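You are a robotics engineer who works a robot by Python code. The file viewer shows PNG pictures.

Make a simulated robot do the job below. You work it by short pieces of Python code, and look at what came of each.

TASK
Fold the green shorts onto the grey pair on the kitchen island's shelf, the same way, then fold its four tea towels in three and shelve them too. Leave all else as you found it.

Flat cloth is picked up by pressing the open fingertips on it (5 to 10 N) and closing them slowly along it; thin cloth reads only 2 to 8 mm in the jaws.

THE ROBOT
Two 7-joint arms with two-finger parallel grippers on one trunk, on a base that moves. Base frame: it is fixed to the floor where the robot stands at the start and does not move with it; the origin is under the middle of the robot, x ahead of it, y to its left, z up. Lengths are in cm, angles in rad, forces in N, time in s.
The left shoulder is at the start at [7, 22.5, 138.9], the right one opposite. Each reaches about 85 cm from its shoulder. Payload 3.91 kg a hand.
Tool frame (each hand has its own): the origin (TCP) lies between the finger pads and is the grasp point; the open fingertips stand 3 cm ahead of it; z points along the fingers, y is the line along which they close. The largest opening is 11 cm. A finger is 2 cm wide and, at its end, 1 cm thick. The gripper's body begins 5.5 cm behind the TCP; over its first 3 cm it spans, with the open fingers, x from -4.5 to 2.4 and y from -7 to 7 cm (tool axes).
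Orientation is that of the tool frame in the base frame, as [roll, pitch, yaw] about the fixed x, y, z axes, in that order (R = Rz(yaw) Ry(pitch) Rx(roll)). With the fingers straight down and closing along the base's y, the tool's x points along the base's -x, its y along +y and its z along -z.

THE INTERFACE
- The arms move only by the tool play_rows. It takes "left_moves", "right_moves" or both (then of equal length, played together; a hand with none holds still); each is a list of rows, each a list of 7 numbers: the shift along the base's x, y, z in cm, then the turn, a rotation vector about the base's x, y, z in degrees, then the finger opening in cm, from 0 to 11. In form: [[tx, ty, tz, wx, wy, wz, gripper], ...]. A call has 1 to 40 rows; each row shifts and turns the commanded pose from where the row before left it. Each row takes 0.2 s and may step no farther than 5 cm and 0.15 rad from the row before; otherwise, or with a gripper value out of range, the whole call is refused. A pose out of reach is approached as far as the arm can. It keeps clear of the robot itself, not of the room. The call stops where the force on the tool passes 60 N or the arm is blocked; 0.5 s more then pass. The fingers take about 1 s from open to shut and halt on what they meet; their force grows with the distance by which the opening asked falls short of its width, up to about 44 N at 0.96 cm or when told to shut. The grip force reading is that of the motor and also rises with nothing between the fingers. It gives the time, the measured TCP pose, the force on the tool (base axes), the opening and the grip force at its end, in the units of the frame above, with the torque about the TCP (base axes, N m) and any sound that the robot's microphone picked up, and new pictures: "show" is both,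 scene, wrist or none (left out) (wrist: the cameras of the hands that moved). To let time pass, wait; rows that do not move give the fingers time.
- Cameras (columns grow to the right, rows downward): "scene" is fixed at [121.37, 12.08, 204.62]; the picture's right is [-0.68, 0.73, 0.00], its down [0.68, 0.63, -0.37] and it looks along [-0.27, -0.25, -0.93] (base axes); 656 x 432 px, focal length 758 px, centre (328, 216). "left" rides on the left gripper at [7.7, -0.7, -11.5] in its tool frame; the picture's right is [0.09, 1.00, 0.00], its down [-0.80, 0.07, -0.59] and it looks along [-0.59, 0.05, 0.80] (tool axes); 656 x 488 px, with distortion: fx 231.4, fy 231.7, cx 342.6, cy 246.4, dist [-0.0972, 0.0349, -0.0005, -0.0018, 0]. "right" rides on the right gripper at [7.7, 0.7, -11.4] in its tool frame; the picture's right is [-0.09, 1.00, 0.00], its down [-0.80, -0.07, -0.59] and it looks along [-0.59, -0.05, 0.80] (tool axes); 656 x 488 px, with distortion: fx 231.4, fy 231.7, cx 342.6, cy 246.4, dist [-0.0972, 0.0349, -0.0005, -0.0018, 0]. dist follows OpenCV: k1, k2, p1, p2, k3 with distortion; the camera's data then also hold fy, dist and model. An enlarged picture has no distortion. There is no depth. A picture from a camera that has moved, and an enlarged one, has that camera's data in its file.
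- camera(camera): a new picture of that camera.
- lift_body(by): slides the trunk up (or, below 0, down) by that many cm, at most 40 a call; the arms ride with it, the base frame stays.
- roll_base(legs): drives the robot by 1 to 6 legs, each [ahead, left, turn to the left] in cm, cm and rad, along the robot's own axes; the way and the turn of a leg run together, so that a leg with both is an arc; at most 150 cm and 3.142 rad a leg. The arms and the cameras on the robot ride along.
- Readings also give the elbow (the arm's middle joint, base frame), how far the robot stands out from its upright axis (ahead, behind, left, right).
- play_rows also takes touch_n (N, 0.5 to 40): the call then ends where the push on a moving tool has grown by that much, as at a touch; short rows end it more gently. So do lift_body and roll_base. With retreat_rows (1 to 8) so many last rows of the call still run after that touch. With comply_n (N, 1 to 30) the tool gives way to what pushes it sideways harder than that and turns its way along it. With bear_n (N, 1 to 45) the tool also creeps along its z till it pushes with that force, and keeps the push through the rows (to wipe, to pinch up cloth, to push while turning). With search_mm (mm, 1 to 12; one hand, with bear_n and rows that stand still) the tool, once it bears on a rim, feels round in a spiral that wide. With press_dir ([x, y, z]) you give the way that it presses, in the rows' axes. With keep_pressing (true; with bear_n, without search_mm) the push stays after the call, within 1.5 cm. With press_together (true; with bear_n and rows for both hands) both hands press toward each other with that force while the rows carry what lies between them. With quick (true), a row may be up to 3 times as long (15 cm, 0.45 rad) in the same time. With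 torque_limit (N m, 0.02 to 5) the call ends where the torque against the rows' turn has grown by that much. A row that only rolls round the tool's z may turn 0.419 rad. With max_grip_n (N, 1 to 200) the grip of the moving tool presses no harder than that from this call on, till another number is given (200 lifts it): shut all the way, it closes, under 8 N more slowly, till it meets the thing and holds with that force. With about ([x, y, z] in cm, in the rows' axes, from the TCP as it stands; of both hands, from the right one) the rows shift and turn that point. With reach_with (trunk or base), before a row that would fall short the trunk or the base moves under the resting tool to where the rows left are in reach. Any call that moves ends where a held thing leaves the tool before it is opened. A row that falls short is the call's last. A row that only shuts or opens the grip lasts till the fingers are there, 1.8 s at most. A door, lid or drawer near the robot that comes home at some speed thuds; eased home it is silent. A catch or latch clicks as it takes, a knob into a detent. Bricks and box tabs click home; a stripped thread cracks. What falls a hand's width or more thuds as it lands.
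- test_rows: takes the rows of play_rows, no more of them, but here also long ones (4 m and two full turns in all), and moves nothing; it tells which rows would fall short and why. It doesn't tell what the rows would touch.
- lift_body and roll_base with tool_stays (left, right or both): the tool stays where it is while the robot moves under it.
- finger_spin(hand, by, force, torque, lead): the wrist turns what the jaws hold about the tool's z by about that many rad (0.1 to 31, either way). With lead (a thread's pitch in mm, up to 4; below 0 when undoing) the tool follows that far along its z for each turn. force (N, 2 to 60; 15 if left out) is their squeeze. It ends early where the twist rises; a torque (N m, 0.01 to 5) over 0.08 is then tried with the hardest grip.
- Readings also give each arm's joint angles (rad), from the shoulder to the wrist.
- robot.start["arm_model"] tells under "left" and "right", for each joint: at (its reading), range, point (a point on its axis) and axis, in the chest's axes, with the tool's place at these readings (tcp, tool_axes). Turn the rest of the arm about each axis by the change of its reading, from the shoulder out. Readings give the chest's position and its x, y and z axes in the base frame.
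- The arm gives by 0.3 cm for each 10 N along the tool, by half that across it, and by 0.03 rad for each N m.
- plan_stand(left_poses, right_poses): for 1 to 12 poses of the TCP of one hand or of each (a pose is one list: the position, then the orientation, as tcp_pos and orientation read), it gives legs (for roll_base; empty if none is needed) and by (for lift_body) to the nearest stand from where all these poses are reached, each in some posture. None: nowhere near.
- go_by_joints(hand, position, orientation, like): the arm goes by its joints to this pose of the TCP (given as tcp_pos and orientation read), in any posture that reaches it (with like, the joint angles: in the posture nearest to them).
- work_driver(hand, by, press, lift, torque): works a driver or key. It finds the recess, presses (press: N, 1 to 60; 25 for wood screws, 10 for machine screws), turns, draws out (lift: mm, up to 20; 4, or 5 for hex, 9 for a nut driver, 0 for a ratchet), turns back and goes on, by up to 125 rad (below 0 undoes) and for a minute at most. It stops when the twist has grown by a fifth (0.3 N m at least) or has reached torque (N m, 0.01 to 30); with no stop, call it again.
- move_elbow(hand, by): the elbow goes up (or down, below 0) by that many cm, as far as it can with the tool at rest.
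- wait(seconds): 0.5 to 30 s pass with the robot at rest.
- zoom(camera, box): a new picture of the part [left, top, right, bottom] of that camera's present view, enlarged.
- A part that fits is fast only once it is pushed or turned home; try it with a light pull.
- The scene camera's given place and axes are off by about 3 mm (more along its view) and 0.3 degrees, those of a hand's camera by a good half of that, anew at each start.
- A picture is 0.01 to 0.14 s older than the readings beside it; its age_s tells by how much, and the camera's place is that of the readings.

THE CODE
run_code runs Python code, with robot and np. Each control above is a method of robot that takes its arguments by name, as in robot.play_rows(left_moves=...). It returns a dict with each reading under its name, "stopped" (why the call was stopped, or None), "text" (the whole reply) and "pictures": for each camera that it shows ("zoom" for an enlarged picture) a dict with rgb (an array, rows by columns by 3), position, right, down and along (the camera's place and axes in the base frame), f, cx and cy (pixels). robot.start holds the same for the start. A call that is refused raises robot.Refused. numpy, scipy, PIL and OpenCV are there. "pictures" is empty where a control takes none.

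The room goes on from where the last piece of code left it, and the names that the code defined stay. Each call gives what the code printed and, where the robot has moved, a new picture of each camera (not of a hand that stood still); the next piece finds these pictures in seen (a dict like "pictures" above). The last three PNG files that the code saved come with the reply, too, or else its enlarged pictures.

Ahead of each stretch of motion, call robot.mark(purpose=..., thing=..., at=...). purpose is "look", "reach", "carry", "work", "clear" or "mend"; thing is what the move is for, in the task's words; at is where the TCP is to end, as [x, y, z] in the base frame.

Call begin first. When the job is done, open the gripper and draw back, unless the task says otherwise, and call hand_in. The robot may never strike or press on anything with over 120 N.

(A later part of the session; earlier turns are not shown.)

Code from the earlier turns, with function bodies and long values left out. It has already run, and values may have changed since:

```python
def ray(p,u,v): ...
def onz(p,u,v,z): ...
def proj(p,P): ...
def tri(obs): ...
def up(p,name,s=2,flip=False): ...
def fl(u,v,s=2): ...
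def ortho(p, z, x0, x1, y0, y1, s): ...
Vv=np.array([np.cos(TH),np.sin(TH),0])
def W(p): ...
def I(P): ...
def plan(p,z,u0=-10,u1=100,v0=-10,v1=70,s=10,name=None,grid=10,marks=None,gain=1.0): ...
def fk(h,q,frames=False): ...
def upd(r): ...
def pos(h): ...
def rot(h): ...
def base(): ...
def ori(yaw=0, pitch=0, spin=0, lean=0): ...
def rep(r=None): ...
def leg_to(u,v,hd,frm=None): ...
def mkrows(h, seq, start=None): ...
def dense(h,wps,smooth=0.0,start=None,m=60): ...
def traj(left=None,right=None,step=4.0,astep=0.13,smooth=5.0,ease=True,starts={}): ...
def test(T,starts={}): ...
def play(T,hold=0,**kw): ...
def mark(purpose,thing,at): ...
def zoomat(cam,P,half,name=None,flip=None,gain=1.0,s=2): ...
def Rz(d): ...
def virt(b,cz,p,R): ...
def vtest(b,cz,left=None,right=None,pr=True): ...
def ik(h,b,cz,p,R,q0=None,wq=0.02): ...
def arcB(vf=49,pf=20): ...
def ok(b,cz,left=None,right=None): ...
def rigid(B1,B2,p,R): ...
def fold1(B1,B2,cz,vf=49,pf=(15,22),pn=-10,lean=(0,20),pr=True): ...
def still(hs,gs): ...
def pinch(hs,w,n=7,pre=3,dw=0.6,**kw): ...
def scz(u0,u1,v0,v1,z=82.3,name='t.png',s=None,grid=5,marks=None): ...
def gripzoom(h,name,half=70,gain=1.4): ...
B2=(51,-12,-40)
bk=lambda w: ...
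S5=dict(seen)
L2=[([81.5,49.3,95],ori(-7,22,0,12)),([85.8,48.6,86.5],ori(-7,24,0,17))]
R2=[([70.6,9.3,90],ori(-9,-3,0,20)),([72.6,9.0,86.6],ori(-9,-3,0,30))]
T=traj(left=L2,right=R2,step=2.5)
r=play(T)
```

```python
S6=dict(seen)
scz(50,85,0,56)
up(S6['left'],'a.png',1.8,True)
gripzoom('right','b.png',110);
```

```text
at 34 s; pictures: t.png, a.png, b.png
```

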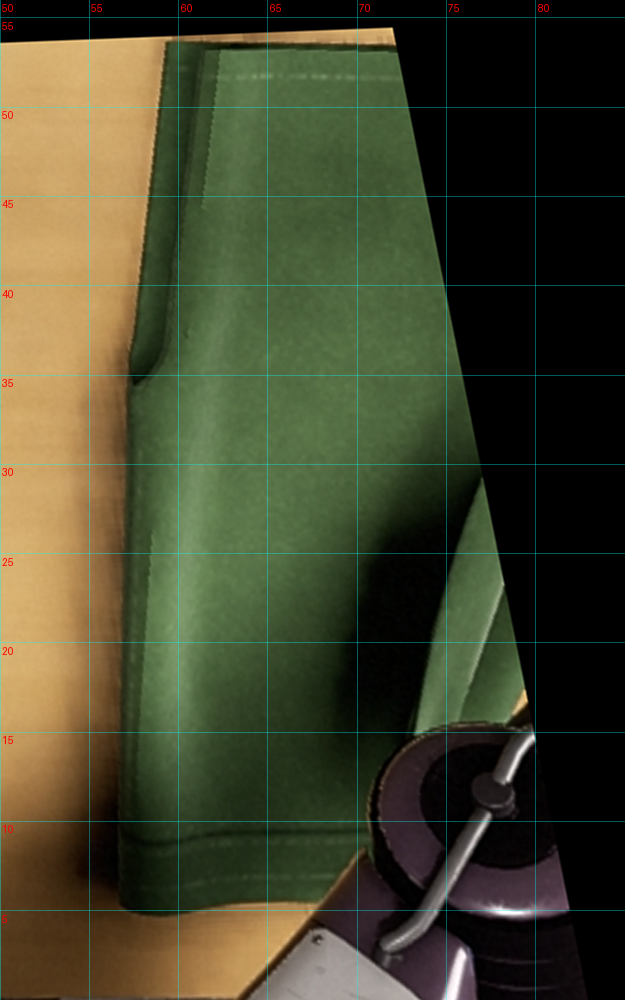

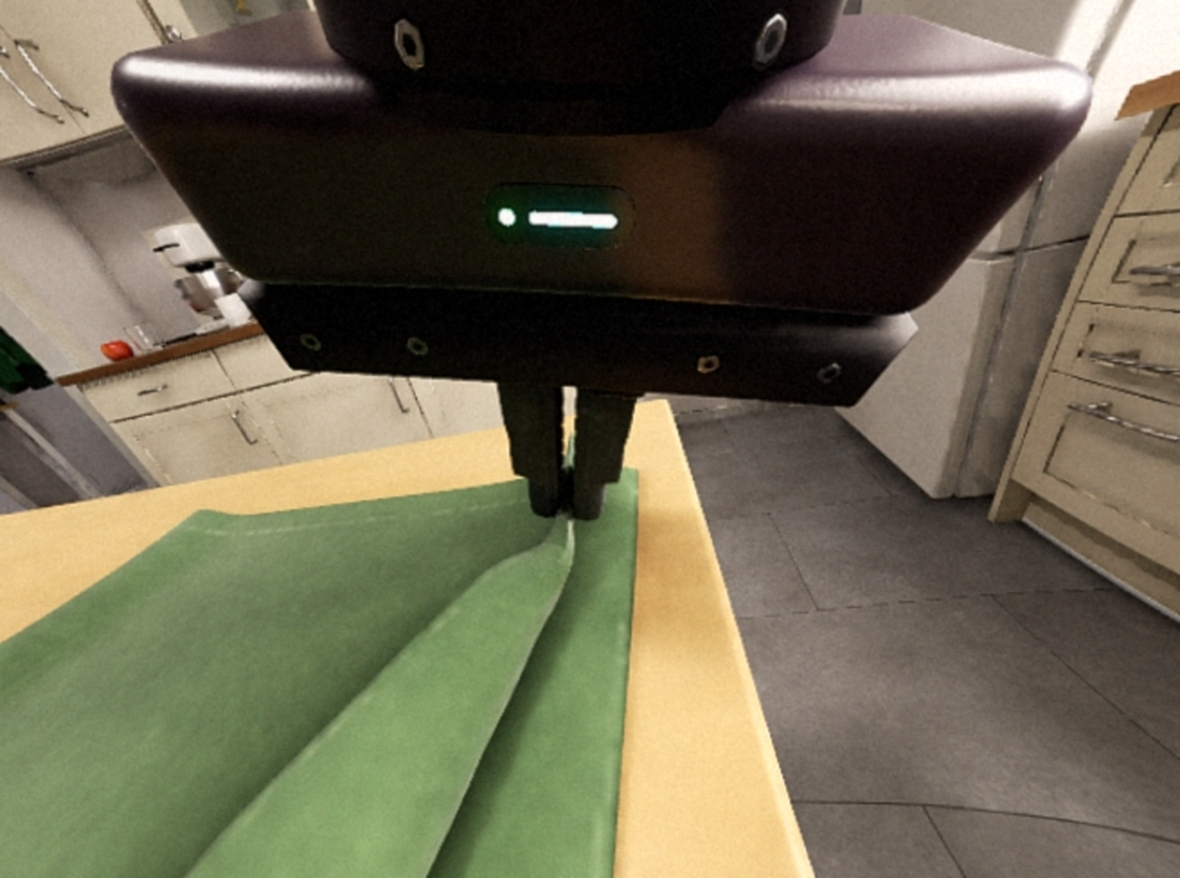

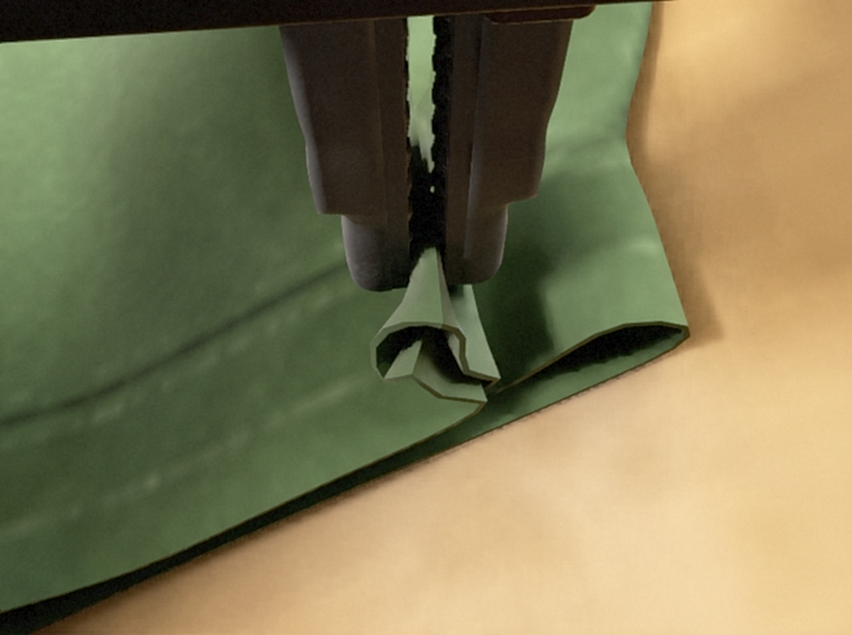

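```python
mark('clear','green shorts',[82,42,98])
T=traj(left=[([86.0,48.4,87.4],None,2.5),([86.2,48,89],None,5),([82,42,99],ori(-10,15,0,5),6)],right=[([73.6,9,87.2],None,2.5),([75.5,9,88.8],None,5),([75,7,98],ori(-10,0,0,10),6)],step=3,smooth=2)
T={h:[s[0]]+s for h,s in T.items()}
test(T)
r=play(T);rep(r)
```

```text
TEST every row is in reach
stopped: None
left [81.63 41.9  99.07] z [-0.04  0.27 -0.96] y [-0.98  0.15  0.09] F [-0.96  0.42 -0.7 ] w 5.92 g 0.0 elb [ 51.29  22.02 105.6 ] q [0.635, 0.0, -0.407, 1.384, -0.079, -1.874, 0.956]
right [74.95  6.98 97.95] z [-0.17  0.03 -0.98] y [-0.97  0.17  0.17] F [ 1.07  0.79 -2.6 ] w 6.0 g 0.1 elb [100.76 -10.9  132.5 ] q [1.742, 0.579, -1.925, 2.283, -1.122, 0.012, 2.71]
base [ 50.99 -12.04 -39.93] chest z 128.67 t 36.1
at 36 s; pictures: scene, right, left
```

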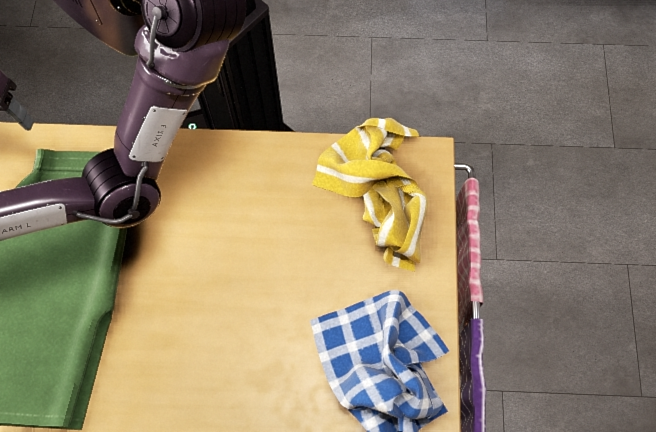

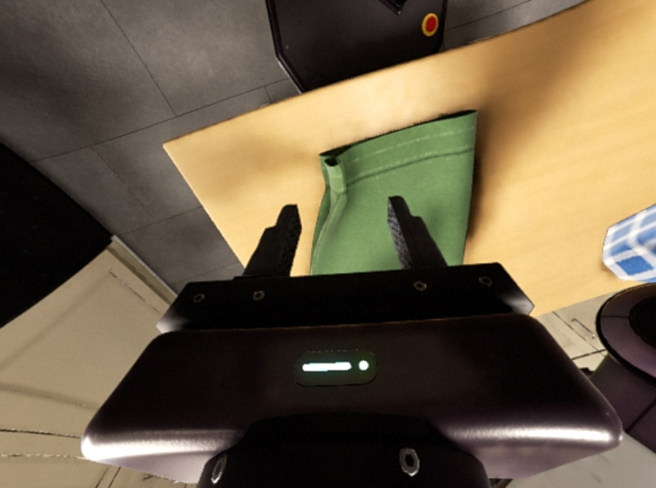

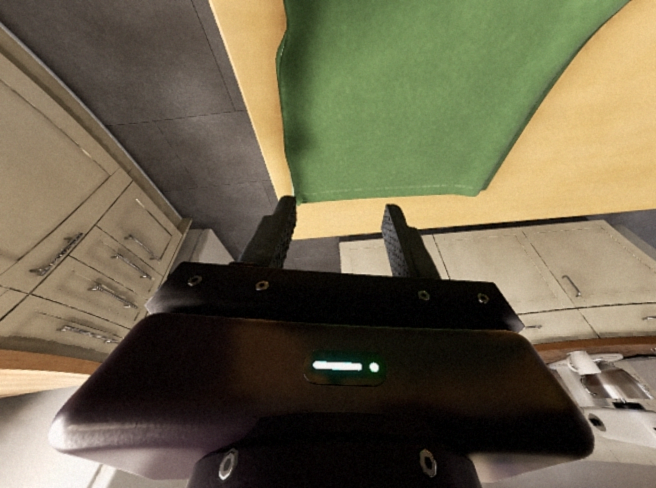

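```python
S7=dict(seen)
plan(S7['left'],83,50,95,28,66,20,name='a.png',grid=5)
Z=zoomat('right',[66,10,83],130,'b.png',s=1.8)
plan(Z,83,50,85,0,22,28,name='c.png',grid=5)
```

```text
at 36 s; pictures: a.png, b.png, c.png
```

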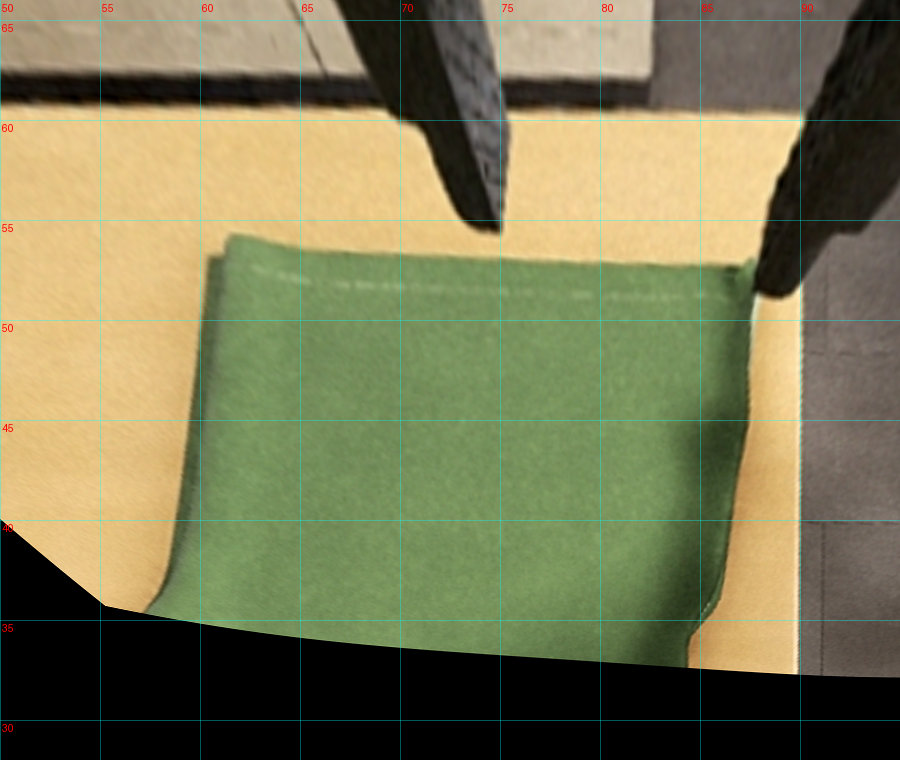

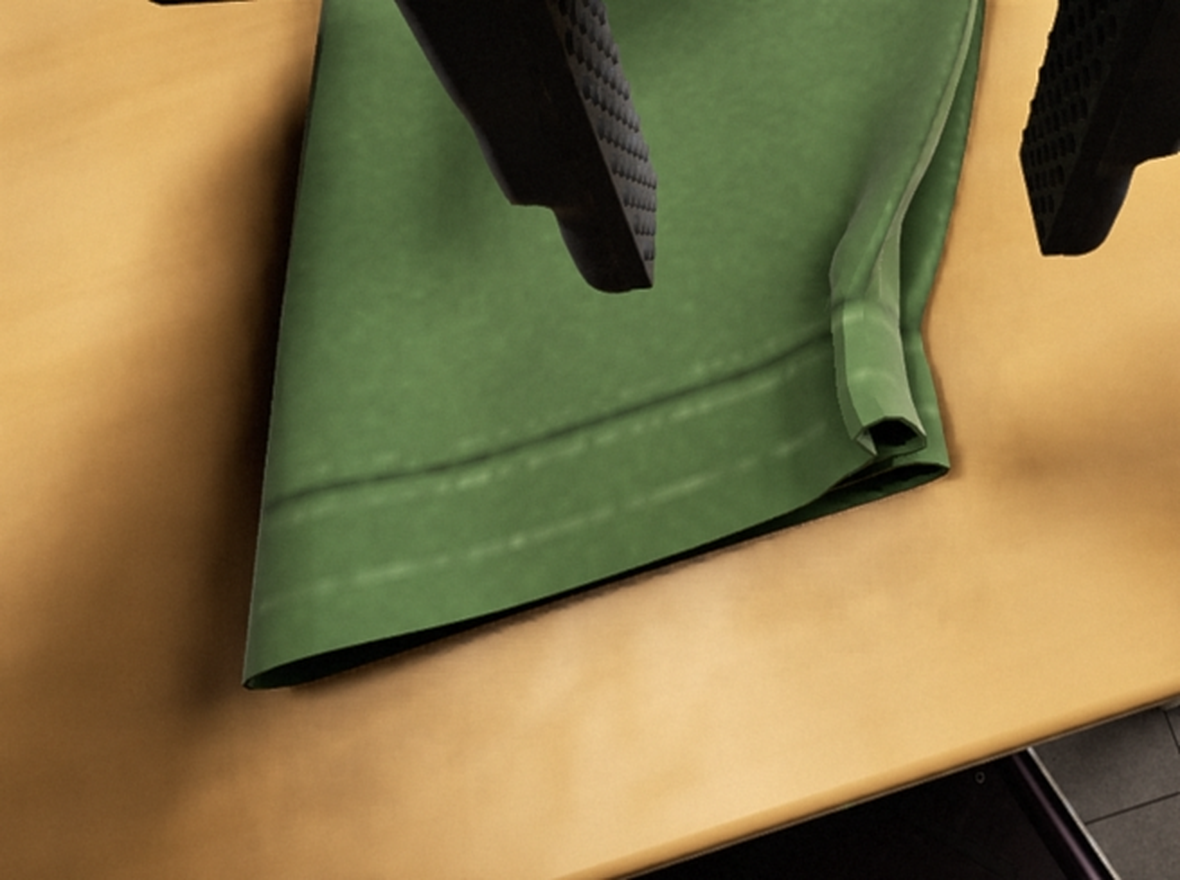

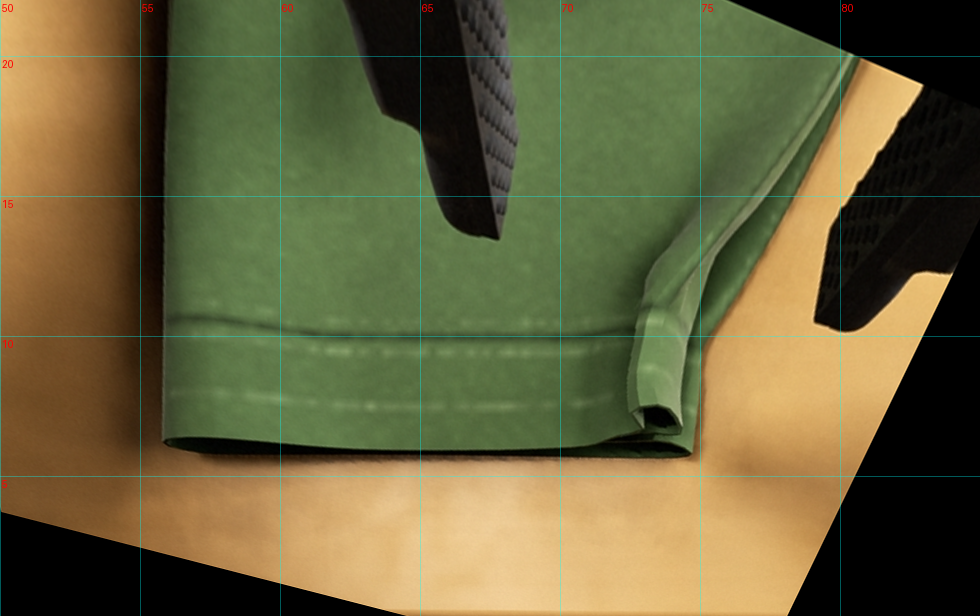

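```python
def oL(p,toe=20,yaw=0): return ori(yaw,p,90,-toe)
def oR(p,toe=20,yaw=0): return ori(yaw,p,-90,toe)
print(oL(75),oR(75))
def keys2(ul=58,ur=72.5):
    K=[(12,92,25),(12,85.6,25),(2,85.6,25),(-10,86,60),(-4,82.5,72),(-7,97,35),(-5,109,5),(8,99,-15),(19,87,-28)]
    return [([ul,v,z],oL(p)) for v,z,p in K],[([ur,v,z],oR(p)) for v,z,p in K]
for b,cz in [((66,-44,0),128.7),((66,-40,0),128.7),((66,-40,0),136),((66,-36,0),136)]:
    vtest(b,cz,*keys2())
```

```text
[[-0.94 -0.    0.34]
 [ 0.33  0.26  0.91]
 [-0.09  0.97 -0.24]] [[ 0.94 -0.   -0.34]
 [ 0.33 -0.26  0.91]
 [-0.09 -0.97 -0.24]]
(66, -44, 0) 128.7 left hand would fall short: row 9 (row 9: joint 3 at its end (1 is at the shoulder); short by 5.8 cm and 0.07 rad; the last pose is in reach with the trunk moved by -15.0 cm; with reach_with the robot looks for a place from which the rows are in reach)
right hand would fall short: row 9 (row 9: joint 3 at its end (1 is at the shoulder); short by 5.9 cm and 0.07 rad; the last pose is in reach with the trunk moved by -15.0 cm; with reach_with the robot looks for a place from which the rows are in reach)
(66, -40, 0) 128.7 left hand would fall short: row 6, 7, 9 (row 6: joint 4 at its end (1 is at the shoulder); short by 0.8 cm and 0.035 rad; another posture of the arm reaches the last pose; with reach_with the robot looks for a place from which the rows are in reach)
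right hand would fall short: row 9 (row 9: joint 3 at its end (1 is at the shoulder); short by 2.6 cm and 0.035 rad; the last pose is in reach with the trunk moved by -5.0 cm; with reach_with the robot looks for a place from which the rows are in reach)
(66, -40, 0) 136 left hand would fall short: row 9 (row 9: joint 3 at its end (1 is at the shoulder); short by 4.4 cm and 0.052 rad; the last pose is in reach with the trunk moved by -10.0 cm; with reach_with the robot looks for a place from which the rows are in reach)
right hand would fall short: row 9 (row 9: joint 3 at its end (1 is at the shoulder); short by 4.6 cm and 0.052 rad; the last pose is in reach with the trunk moved by -10.0 cm; with reach_with the robot looks for a place from which the rows are in reach)
(66, -36, 0) 136 left hand would fall short: row 9 (row 9: joint 3 at its end (1 is at the shoulder); short by 1.5 cm and 0.017 rad; another posture of the arm reaches the last pose; with reach_with the robot looks for a place from which the rows are in reach)
right hand would fall short: row 9 (row 9: joint 3 at its end (1 is at the shoulder); short by 1.7 cm and 0.017 rad; another posture of the arm reaches the last pose; with reach_with the robot looks for a place from which the rows are in reach)
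at 36 s; pictures: scene
```

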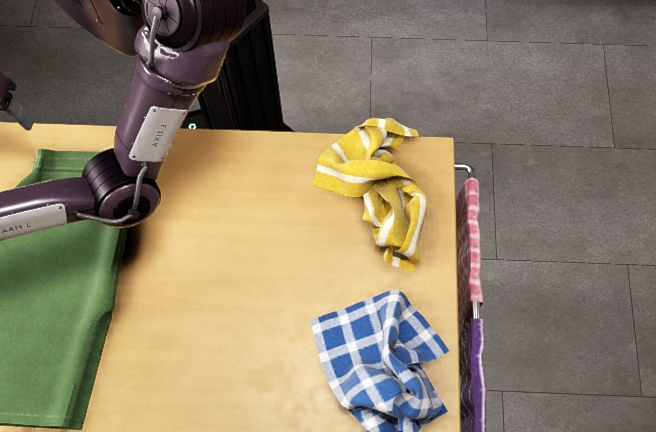

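```python
def keys2(ul=58,ur=72.5,pe=-22,ve=19):
    K=[(12,92,25),(12,85.6,25),(2,85.6,25),(-9,86,55),(-3.5,83,68),(-4,96,25),(-3,109,0),(8,99,-12),(ve,87,pe)]
    return [([ul,v,z],oL(p)) for v,z,p in K],[([ur,v,z],oR(p)) for v,z,p in K]
for b,cz in [((66,-38,0),128.7),((66,-35,0),128.7),((66,-35,0),133),((66,-33,0),136)]:
    for pe in (-22,-32):
        print(pe);vtest(b,cz,*keys2(pe=pe))
```

```text
-22
(66, -38, 0) 128.7 every row is in reach
-32
(66, -38, 0) 128.7 left hand would fall short: row 9 (row 9: joint 3 at its end (1 is at the shoulder); short by 2.1 cm and 0.052 rad; another posture of the arm reaches the last pose; with reach_with the robot looks for a place from which the rows are in reach)
right hand would fall short: row 9 (row 9: joint 3 at its end (1 is at the shoulder); short by 2.1 cm and 0.052 rad; another posture of the arm reaches the last pose; with reach_with the robot looks for a place from which the rows are in reach)
-22
(66, -35, 0) 128.7 every row is in reach
-32
(66, -35, 0) 128.7 every row is in reach
-22
(66, -35, 0) 133 every row is in reach
-32
(66, -35, 0) 133 left hand would fall short: row 9 (row 9: joint 3 at its end (1 is at the shoulder); short by 1.0 cm and 0.017 rad; another posture of the arm reaches the last pose; with reach_with the robot looks for a place from which the rows are in reach)
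right hand would fall short: row 9 (row 9: joint 3 at its end (1 is at the shoulder); short by 1.1 cm and 0.017 rad; another posture of the arm reaches the last pose; with reach_with the robot looks for a place from which the rows are in reach)
-22
(66, -33, 0) 136 every row is in reach
-32
(66, -33, 0) 136 left hand would fall short: row 9 (row 9: joint 3 at its end (1 is at the shoulder); short by 0.6 cm and 0.017 rad; another posture of the arm reaches the last pose; with reach_with the robot looks for a place from which the rows are in reach)
right hand would fall short: row 9 (row 9: joint 3 at its end (1 is at the shoulder); short by 0.7 cm and 0.017 rad; another posture of the arm reaches the last pose; with reach_with the robot looks for a place from which the rows are in reach)
at 36 s; pictures: scene
```

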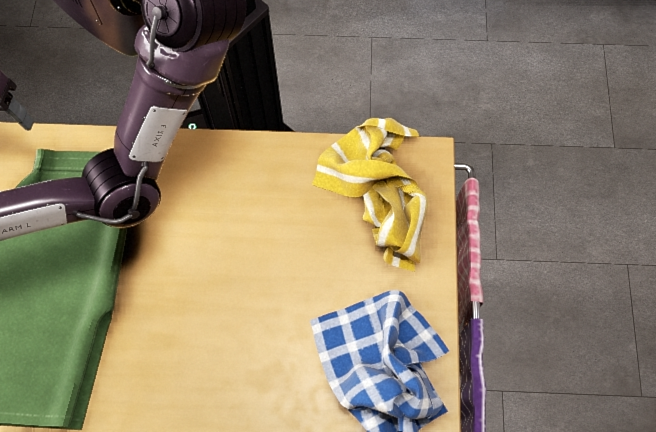

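```python
mark('reach','green shorts: waist',[58.5,12,87.5])
r=upd(robot.roll_base(legs=[leg_to(66,-36,0)]));rep(r)
T=traj(left=[([57,13,95],oL(20),0),([58.5,12,87.6],oL(20),0)],right=[([73,8,96],oR(20),0),([71.3,12,87.6],oR(20),0)],step=4,smooth=5)
r=test(T)
if 'every' in r['text']: r=play(T);rep(r)
```

```text
stopped: None
left [54.72 25.04 99.16] z [-0.21  0.18 -0.96] y [-0.85 -0.52  0.09] F [ 0.22 -0.05  0.5 ] w 5.92 g 0.0 elb [ 44.13  -9.61 105.6 ] q [0.634, 0.0, -0.407, 1.388, -0.079, -1.874, 0.956]
right [72.   -5.93 98.01] z [-0.15 -0.09 -0.98] y [-0.85 -0.49  0.18] F [-0.43  0.11 -0.9 ] w 6.0 g 0.1 elb [103.26  -3.04 132.5 ] q [1.744, 0.579, -1.923, 2.281, -1.122, 0.016, 2.709]
base [ 66.08 -35.76   0.24] chest z 128.67 t 38.8
TEST left hand would fall short: row 18, 19, 20 (row 18: the arm would meet the robot's body; short by 2.8 cm and 0.017 rad; another posture of the arm reaches the last pose; with reach_with the robot looks for a place from which the rows are in reach)
at 39 s; pictures: scene, right, left
```

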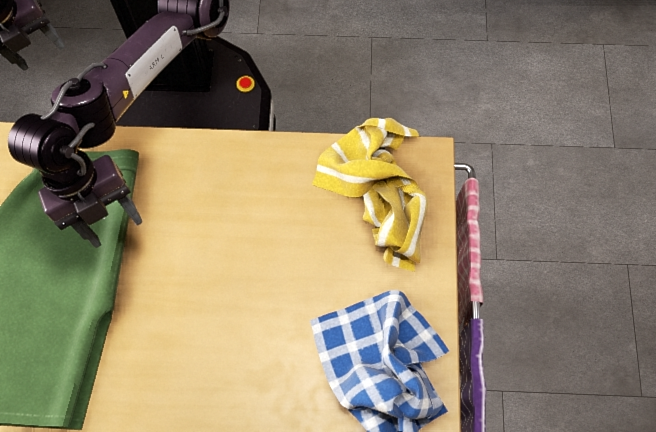

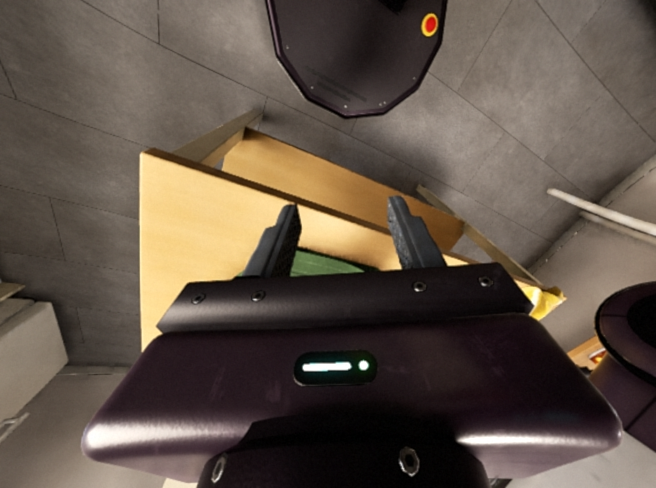

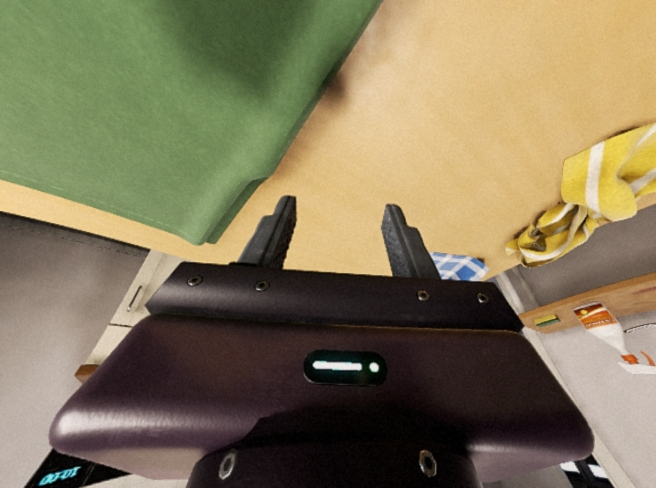

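```python
T=traj(left=[([56.5,18,95],oL(20,22),0),([57.8,17,87.6],oL(20,22),0)],right=[([75,12,96],oR(20,22),0),([74,17,87.6],oR(20,22),0)],step=4,smooth=5)
r=test(T)
if 'every' in r['text']: r=play(T);rep(r)
```

```text
TEST left hand would fall short: row 13, 15, 16, 17 (row 13: the arm would meet the robot's body; short by 0.4 cm and 0.122 rad; another posture of the arm reaches the last pose; with reach_with the robot looks for a place from which the rows are in reach)
at 39 s; pictures: scene
```

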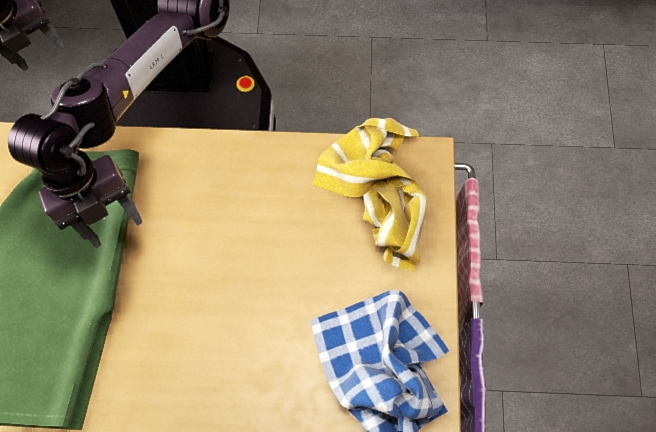

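```python
for p,toe in [(20,10),(20,22),(35,15),(35,22),(45,20)]:
    for ur in (72,85):
        T=traj(left=[([56.5,16,95],oL(p,toe),0),([58,13,87.6],oL(p,toe),0)],right=[([ur+1,10,96],oR(p,toe),0),([ur,13,87.6],oR(p,toe),0)],step=4,smooth=5)
        print(p,toe,ur,len(T['left']),end=' ');r=test(T)
```

```text
20 10 72 20 TEST left hand would fall short: row 9, 10, 11, 12, 13, 14, 15, 16, 17 (row 9: the arm would meet the robot's body; short by 0.5 cm and 0.087 rad; another posture of the arm reaches the last pose; with reach_with the robot looks for a place from which the rows are in reach)
20 10 85 20 TEST left hand would fall short: row 9, 10, 11, 12, 13, 14, 15, 16, 17 (row 9: the arm would meet the robot's body; short by 0.5 cm and 0.087 rad; another posture of the arm reaches the last pose; with reach_with the robot looks for a place from which the rows are in reach)
20 22 72 20 TEST left hand would fall short: row 13, 14, 15, 16, 17 (row 13: the arm would meet the robot's body; short by 0.5 cm and 0.122 rad; another posture of the arm reaches the last pose; with reach_with the robot looks for a place from which the rows are in reach)
20 22 85 20 TEST left hand would fall short: row 13, 14, 15, 16, 17 (row 13: the arm would meet the robot's body; short by 0.5 cm and 0.122 rad; another posture of the arm reaches the last pose; with reach_with the robot looks for a place from which the rows are in reach)
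35 15 72 20 TEST every row is in reach
35 15 85 20 TEST every row is in reach
35 22 72 21 TEST every row is in reach
35 22 85 21 TEST every row is in reach
45 20 72 21 TEST every row is in reach
45 20 85 21 TEST every row is in reach
at 39 s; pictures: scene
```

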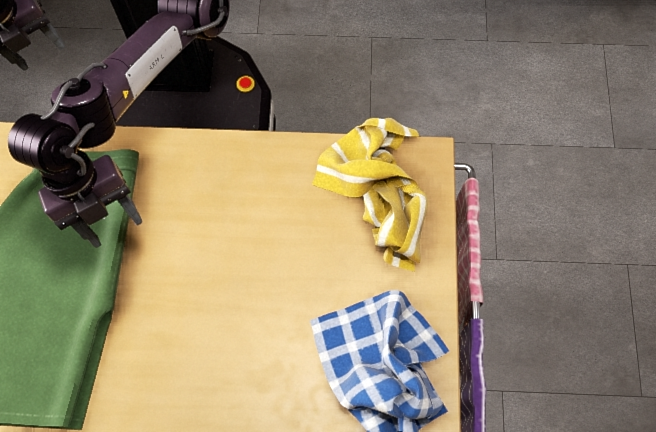

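```python
T=traj(left=[([57,16,95],oL(35,18),0),([58.5,13,87.3],oL(35,18),0)],right=[([73,10,96],oR(35,18),0),([71.8,13,87.3],oR(35,18),0)],step=4,smooth=5)
r=test(T)
if 'every' in r['text']:
    r=play(T);rep(r)
    mark('work','green shorts: slide the waist over the edge',[58.5,2.5,86.3])
    d=-Vv*1.5
    rows=[[0,0,0,0,0,0,0]]*5+[[*map(float,d*k),0,0,0,0] for k in (.5,1,1,1,1,1,1,.5)]
    r=upd(robot.play_rows(left_moves=rows,right_moves=rows,bear_n=5,press_dir=[0,0,-1]));rep(r)
```

```text
TEST every row is in reach
stopped: None
left [58.34 13.11 87.34] z [ 0.31  0.55 -0.78] y [-0.    0.82  0.57] F [-0.81 -1.41 -1.3 ] w 0.0 g 32.2 elb [ 29.62 -24.44 102.4 ] q [0.103, 0.511, -0.559, 1.88, -0.539, -0.883, -0.356]
right [71.84 13.07 87.26] z [-0.31  0.54 -0.78] y [ 0.   -0.82 -0.57] F [-1.53 -0.4  -0.6 ] w 0.0 g 34.1 elb [104.75  -3.92 124.9 ] q [1.464, 0.63, -2.194, 1.878, -0.274, -0.627, 0.782]
base [ 66.08 -35.77   0.24] chest z 128.72 t 44.0
stopped: None
left [58.33  2.64 85.64] z [ 0.31  0.55 -0.78] y [-0.    0.82  0.58] F [-1.57  0.16  5.3 ] w 0.0 g 31.2 elb [ 24.63 -30.44 105.3 ] q [-0.131, 0.721, -0.744, 2.115, -0.112, -0.866, -0.508]
right [71.76  2.73 85.59] z [-0.31  0.55 -0.77] y [-0.   -0.81 -0.58] F [-1.22  3.8   4.4 ] w 0.0 g 34.1 elb [106.15  -5.51 122.3 ] q [1.36, 0.681, -2.323, 2.094, -0.002, -0.881, 0.595]
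base [ 66.08 -35.77   0.24] chest z 128.73 t 47.1
at 47 s; pictures: scene, right, left
```

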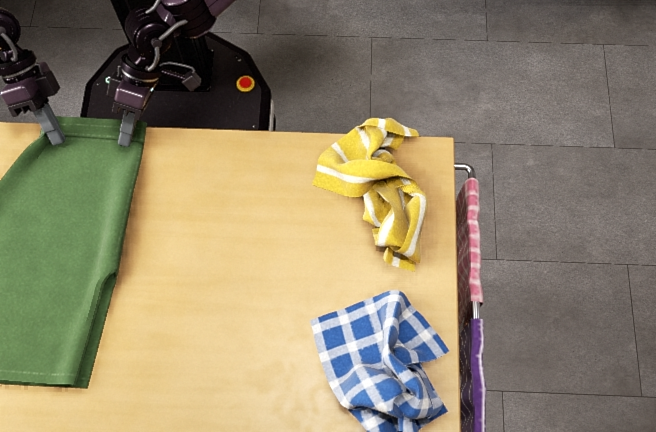

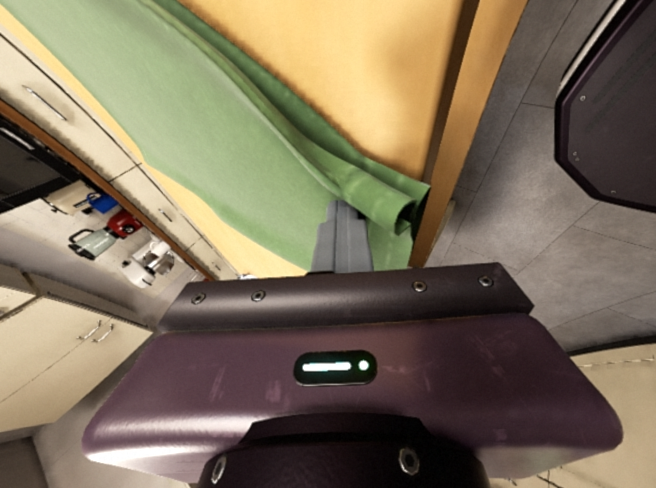

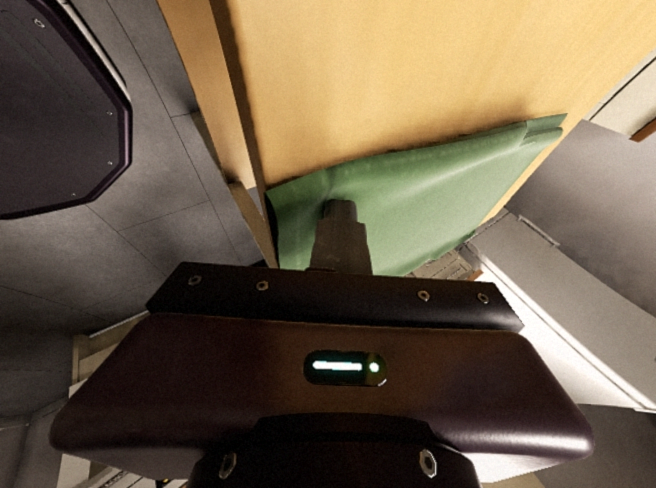

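```python
S8=dict(seen)
scz(45,85,-10,55,z=82.7)
plan(S8['right'],82.7,60,92,-10,22,25,name='a.png',grid=5)
plan(S8['left'],82.7,45,77,-10,22,25,name='b.png',grid=5)
```

```text
at 47 s; pictures: t.png, a.png, b.png
```

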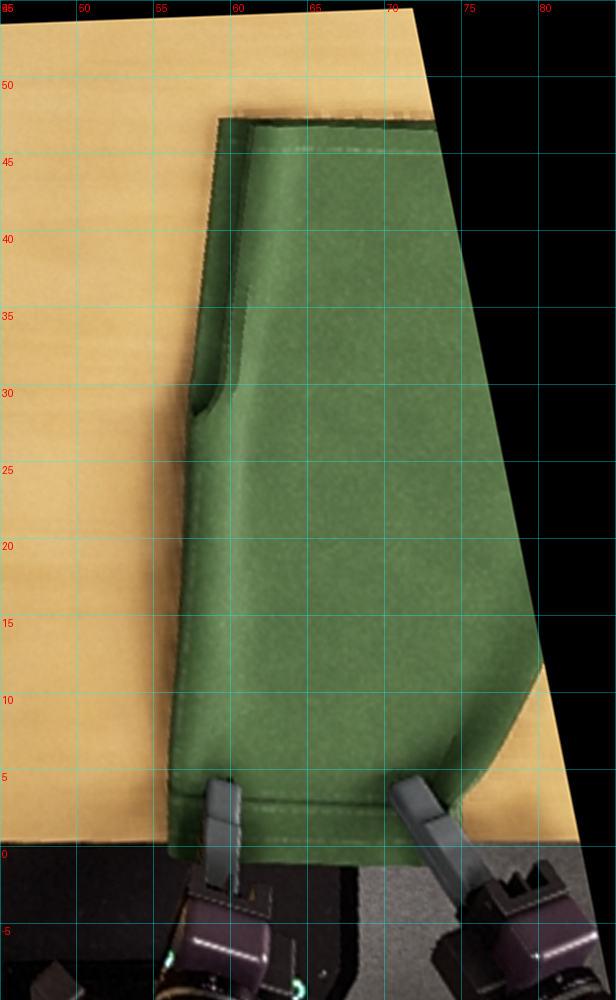

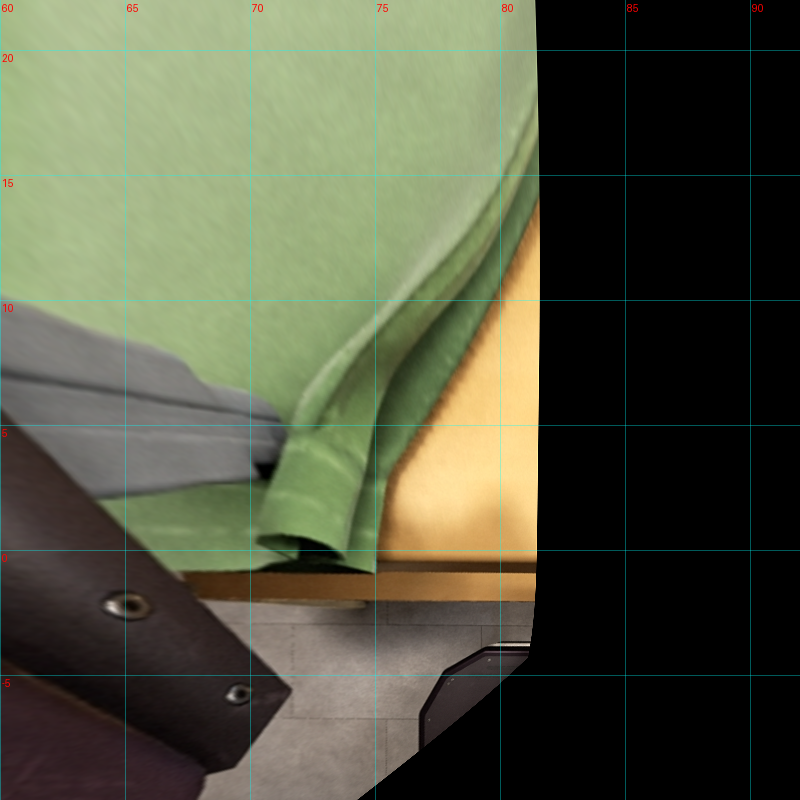

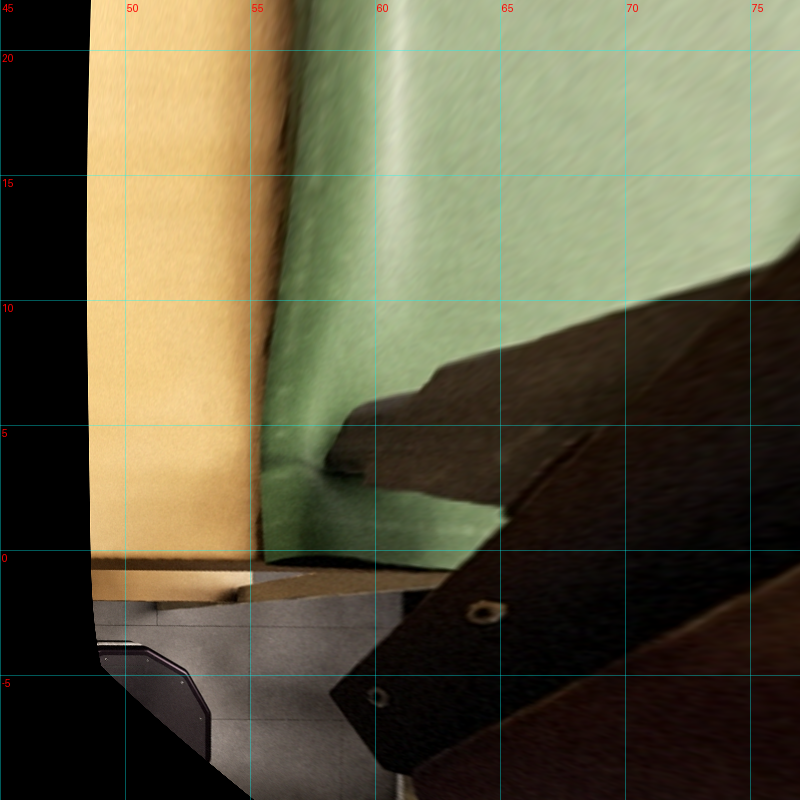

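```python
d=-Vv*0.95
rows=[[0,0,0,0,0,0,0]]*1+[[*map(float,d),0,0,0,0]]*3+[[0,0,0,0,0,0,0]]
r=upd(robot.play_rows(left_moves=rows,right_moves=rows,bear_n=4,press_dir=[0,0,-1]));rep(r)
def both(K,ul,ur,toe=20):
    return dict(left=[([ul,v,z],oL(p,toe),g) for v,z,p,g in K],right=[([ur,v,z],oR(p,toe),g) for v,z,p,g in K])
K=[(-1,88.5,37,0),(-9,86.5,56,6),(-7,83.8,68,6)]
T=traj(**both(K,57.8,71.5),step=3.5,smooth=2)
r=test(T)
if 'every' in r['text']:
    mark('reach','green shorts: waistband',[57.8,-3.3,83.3])
    r=play(T);rep(r)
```

```text
stopped: None
left [58.34 -0.2  85.65] z [ 0.31  0.55 -0.78] y [-0.    0.82  0.58] F [-1.82 -0.29  3.7 ] w 0.0 g 32.1 elb [ 23.52 -31.59 106.3 ] q [-0.183, 0.77, -0.806, 2.171, 0.03, -0.86, -0.578]
right [71.78 -0.12 85.59] z [-0.31  0.55 -0.78] y [-0.   -0.82 -0.58] F [-0.51  2.94  6.1 ] w 0.0 g 33.8 elb [106.09  -5.59 121.8 ] q [1.344, 0.677, -2.386, 2.15, 0.119, -0.946, 0.52]
base [ 66.09 -35.77   0.24] chest z 128.72 t 48.3
TEST every row is in reach
stopped: None
left [57.78 -7.07 83.6 ] z [ 0.34  0.87 -0.35] y [0.   0.38 0.93] F [-2.11 -3.85  0.  ] w 6.0 g 0.0 elb [ 24.76 -37.52 106.7 ] q [-0.412, 0.728, -1.108, 1.953, 0.827, -0.009, -1.166]
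right [71.54 -7.17 83.57] z [-0.34  0.87 -0.35] y [ 0.   -0.38 -0.93] F [-0.05 -0.22  0.5 ] w 6.02 g 0.1 elb [104.36 -19.63 104.9 ] q [0.414, 0.614, -2.155, 1.831, 1.463, -0.401, -0.932]
base [ 66.08 -35.77   0.24] chest z 128.61 t 50.4
at 50 s; pictures: scene, right, left
```

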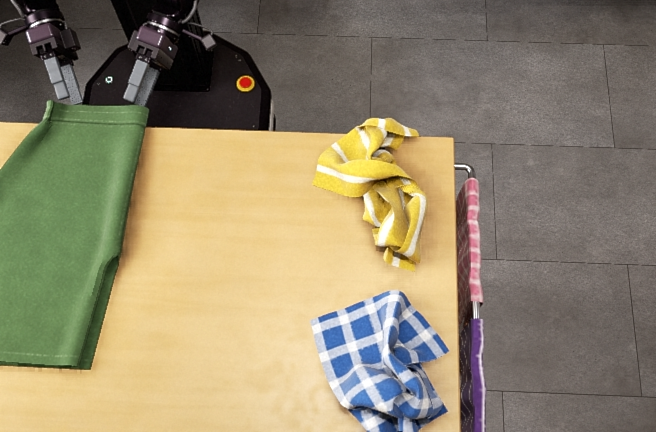

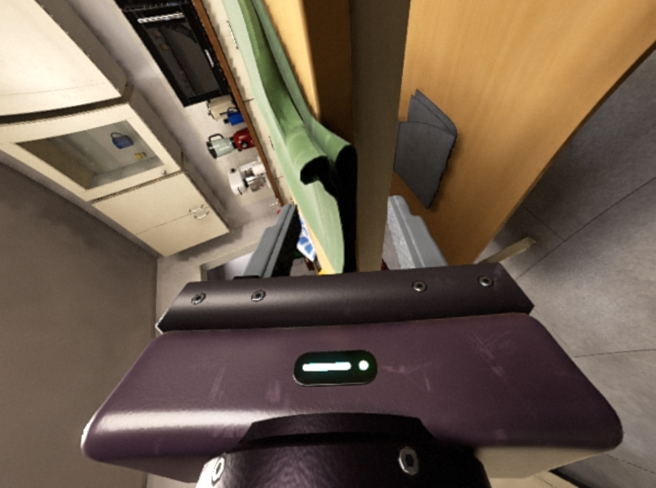

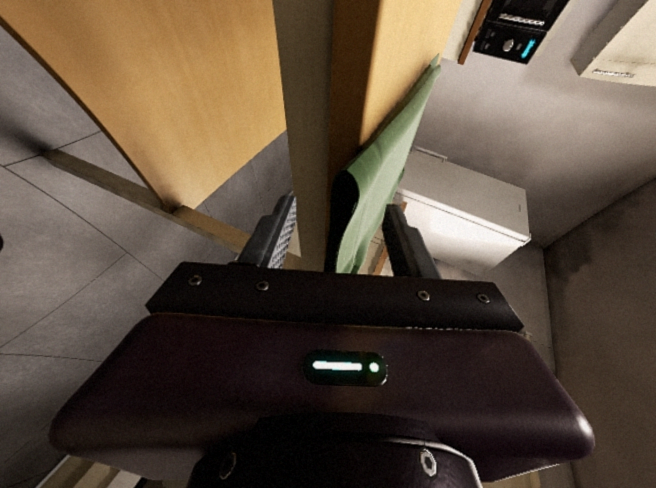

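```python
T=traj(**both([(-3.5,83.4,68,5.5)],57.8,71.5),step=2)
T={h:s+[(s[-1][0],s[-1][1],g) for g in (4,2.5,1.2,0,0)] for h,s in T.items()}
r=play(T);rep(r)
KL=[(-5,90,48,0),(-5,101,15,0),(-5,111.5,-5,0)]
KF=[(8,99,-15,0),(18,87,-28,0)]
T=traj(**both(KL+KF,57.8,71.5),step=3.5);r=test(T)
```

```text
stopped: None
left [57.83 -3.39 83.69] z [ 0.34  0.88 -0.34] y [-0.    0.36  0.93] F [-3.03 -2.93  5.6 ] w 0.49 g 44.4 elb [ 25.21 -35.93 105.8 ] q [-0.342, 0.71, -1.07, 1.929, 0.766, -0.054, -1.129]
right [71.47 -3.38 83.59] z [-0.34  0.87 -0.35] y [-0.   -0.38 -0.93] F [-0.34 -0.24  3.  ] w 0.64 g 16.8 elb [105.54 -20.24 105.5 ] q [0.389, 0.668, -1.986, 1.833, 1.29, -0.391, -0.894]
base [ 66.08 -35.77   0.24] chest z 128.6 t 62.5
TEST left hand would fall short: row 6 (row 6: joint 4 at its end (1 is at the shoulder); short by 0.8 cm and 0.035 rad; another posture of the arm reaches the last pose; with reach_with the robot looks for a place from which the rows are in reach)
right hand would fall short: row 6 (row 6: joint 4 at its end (1 is at the shoulder); short by 1.8 cm and 0.087 rad; another posture of the arm reaches the last pose; with reach_with the robot looks for a place from which the rows are in reach)
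at 63 s; pictures: scene, right, left
```

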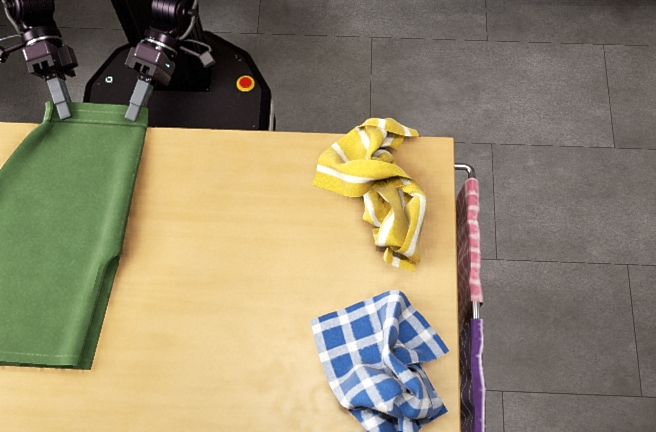

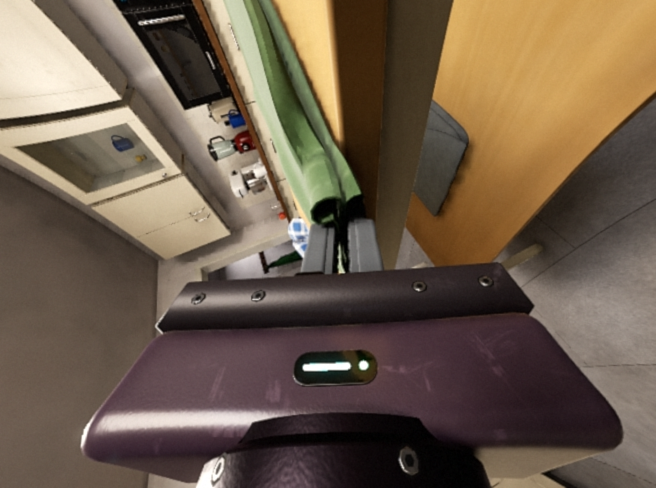

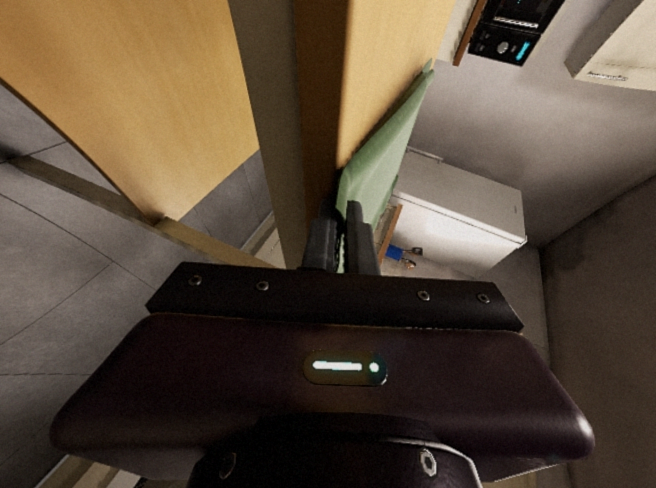

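```python
KL=[(-4.5,89,40,0),(-4.5,100,5,0),(-5,111.5,-12,0)]
KF=[(8,99,-18,0),(18,87,-28,0)]
T=traj(**both(KL+KF,57.8,71.5),step=3.0);r=test(T)
if 'every' in r['text']:
    mark('work','green shorts: fold the waist onto the hems',[57.8,18,87])
    r=play(traj(**both(KL,57.8,71.5),step=3.0));rep(r)
    scz(45,85,-10,45,z=82.7)
```

```text
TEST every row is in reach
stopped: None
left [ 57.79  -5.07 111.25] z [ 0.35 -0.21 -0.91] y [ 0.01  0.98 -0.22] F [ 0.48 -0.67 -1.  ] w 0.47 g 43.8 elb [ 21.27  -8.5  129.9 ] q [1.607, 0.89, -1.318, 2.325, -1.408, 0.452, 1.569]
right [ 71.55  -5.05 111.3 ] z [-0.34 -0.2  -0.92] y [ 0.   -0.98  0.21] F [ 0.57  0.83 -2.3 ] w 0.61 g 14.7 elb [108.51  -6.6  130.8 ] q [1.649, 0.798, -1.363, 2.302, -1.368, 0.426, 1.641]
base [ 66.09 -35.77   0.24] chest z 128.67 t 66.5
at 67 s; pictures: scene, right, left, t.png
```

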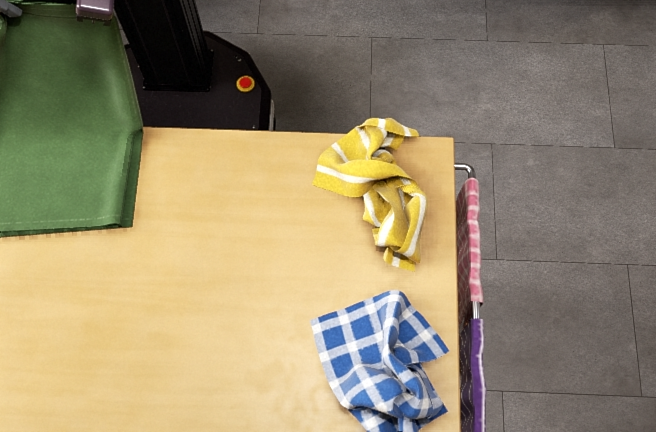

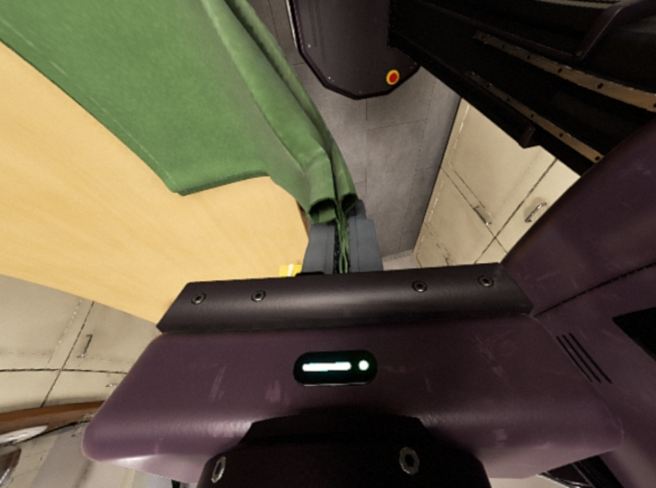

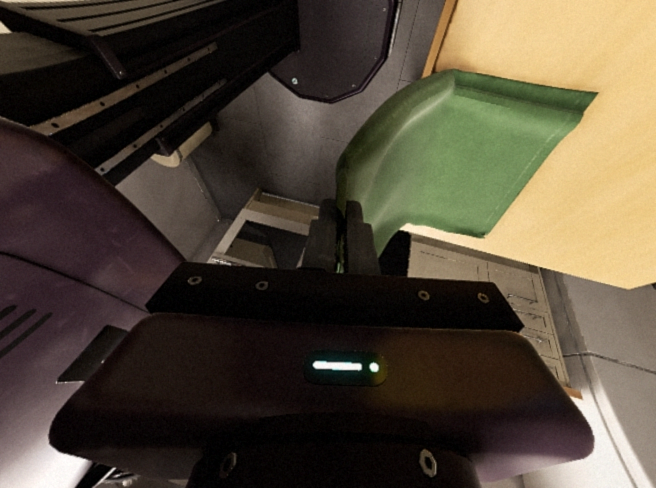

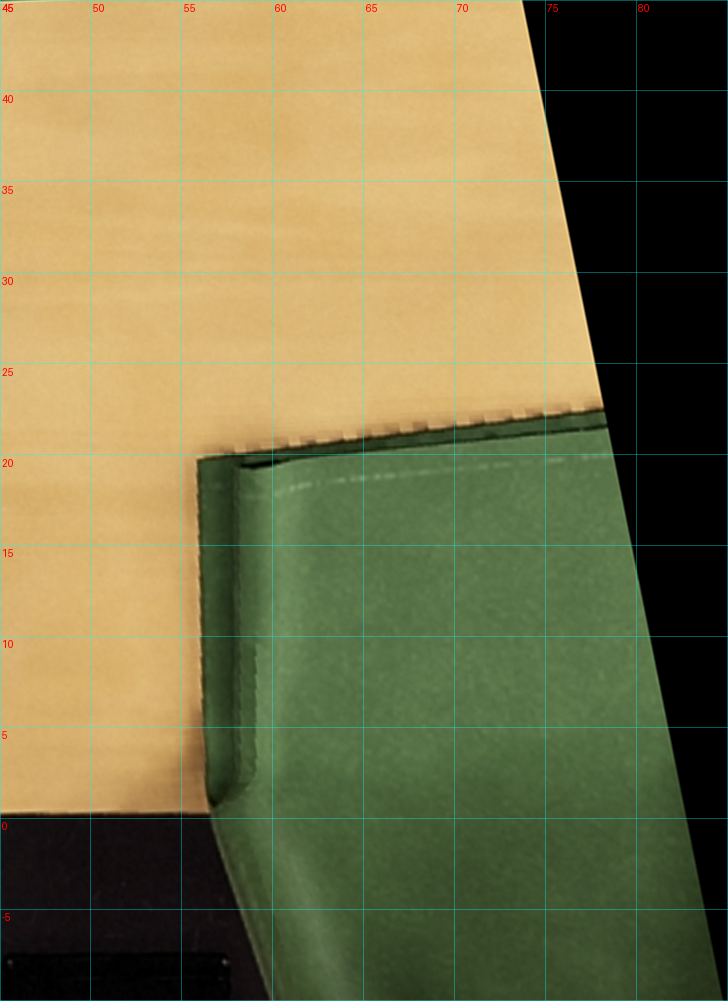

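```python
T=traj(left=[([61.3,-5.5,113],oL(-14,20))],right=[([75.0,-6,114],oR(-14,20))],step=1.5);r=test(T)
if 'every' in r['text']:
    r=play(T);rep(r)
    scz(45,85,-10,30,z=82.7)
    plan(robot.camera(camera='left')['pictures']['left'],82.7,48,92,-10,30,22,name='a.png',grid=5)
```

```text
TEST every row is in reach
stopped: None
left [ 61.27  -5.58 112.91] z [ 0.34 -0.23 -0.91] y [ 0.    0.97 -0.25] F [0.75 0.41 0.5 ] w 0.47 g 44.4 elb [ 23.83  -6.74 134.1 ] q [1.806, 0.777, -1.478, 2.292, -1.269, 0.531, 1.709]
right [ 74.97  -5.98 113.95] z [-0.34 -0.22 -0.91] y [ 0.   -0.97  0.24] F [-0.47  0.53 -3.3 ] w 0.61 g 15.6 elb [111.52 -10.62 134.6 ] q [1.881, 0.942, -1.501, 2.358, -1.299, 0.614, 1.62]
base [ 66.08 -35.77   0.24] chest z 128.58 t 68.9
at 69 s; pictures: scene, right, left, t.png, a.png
```

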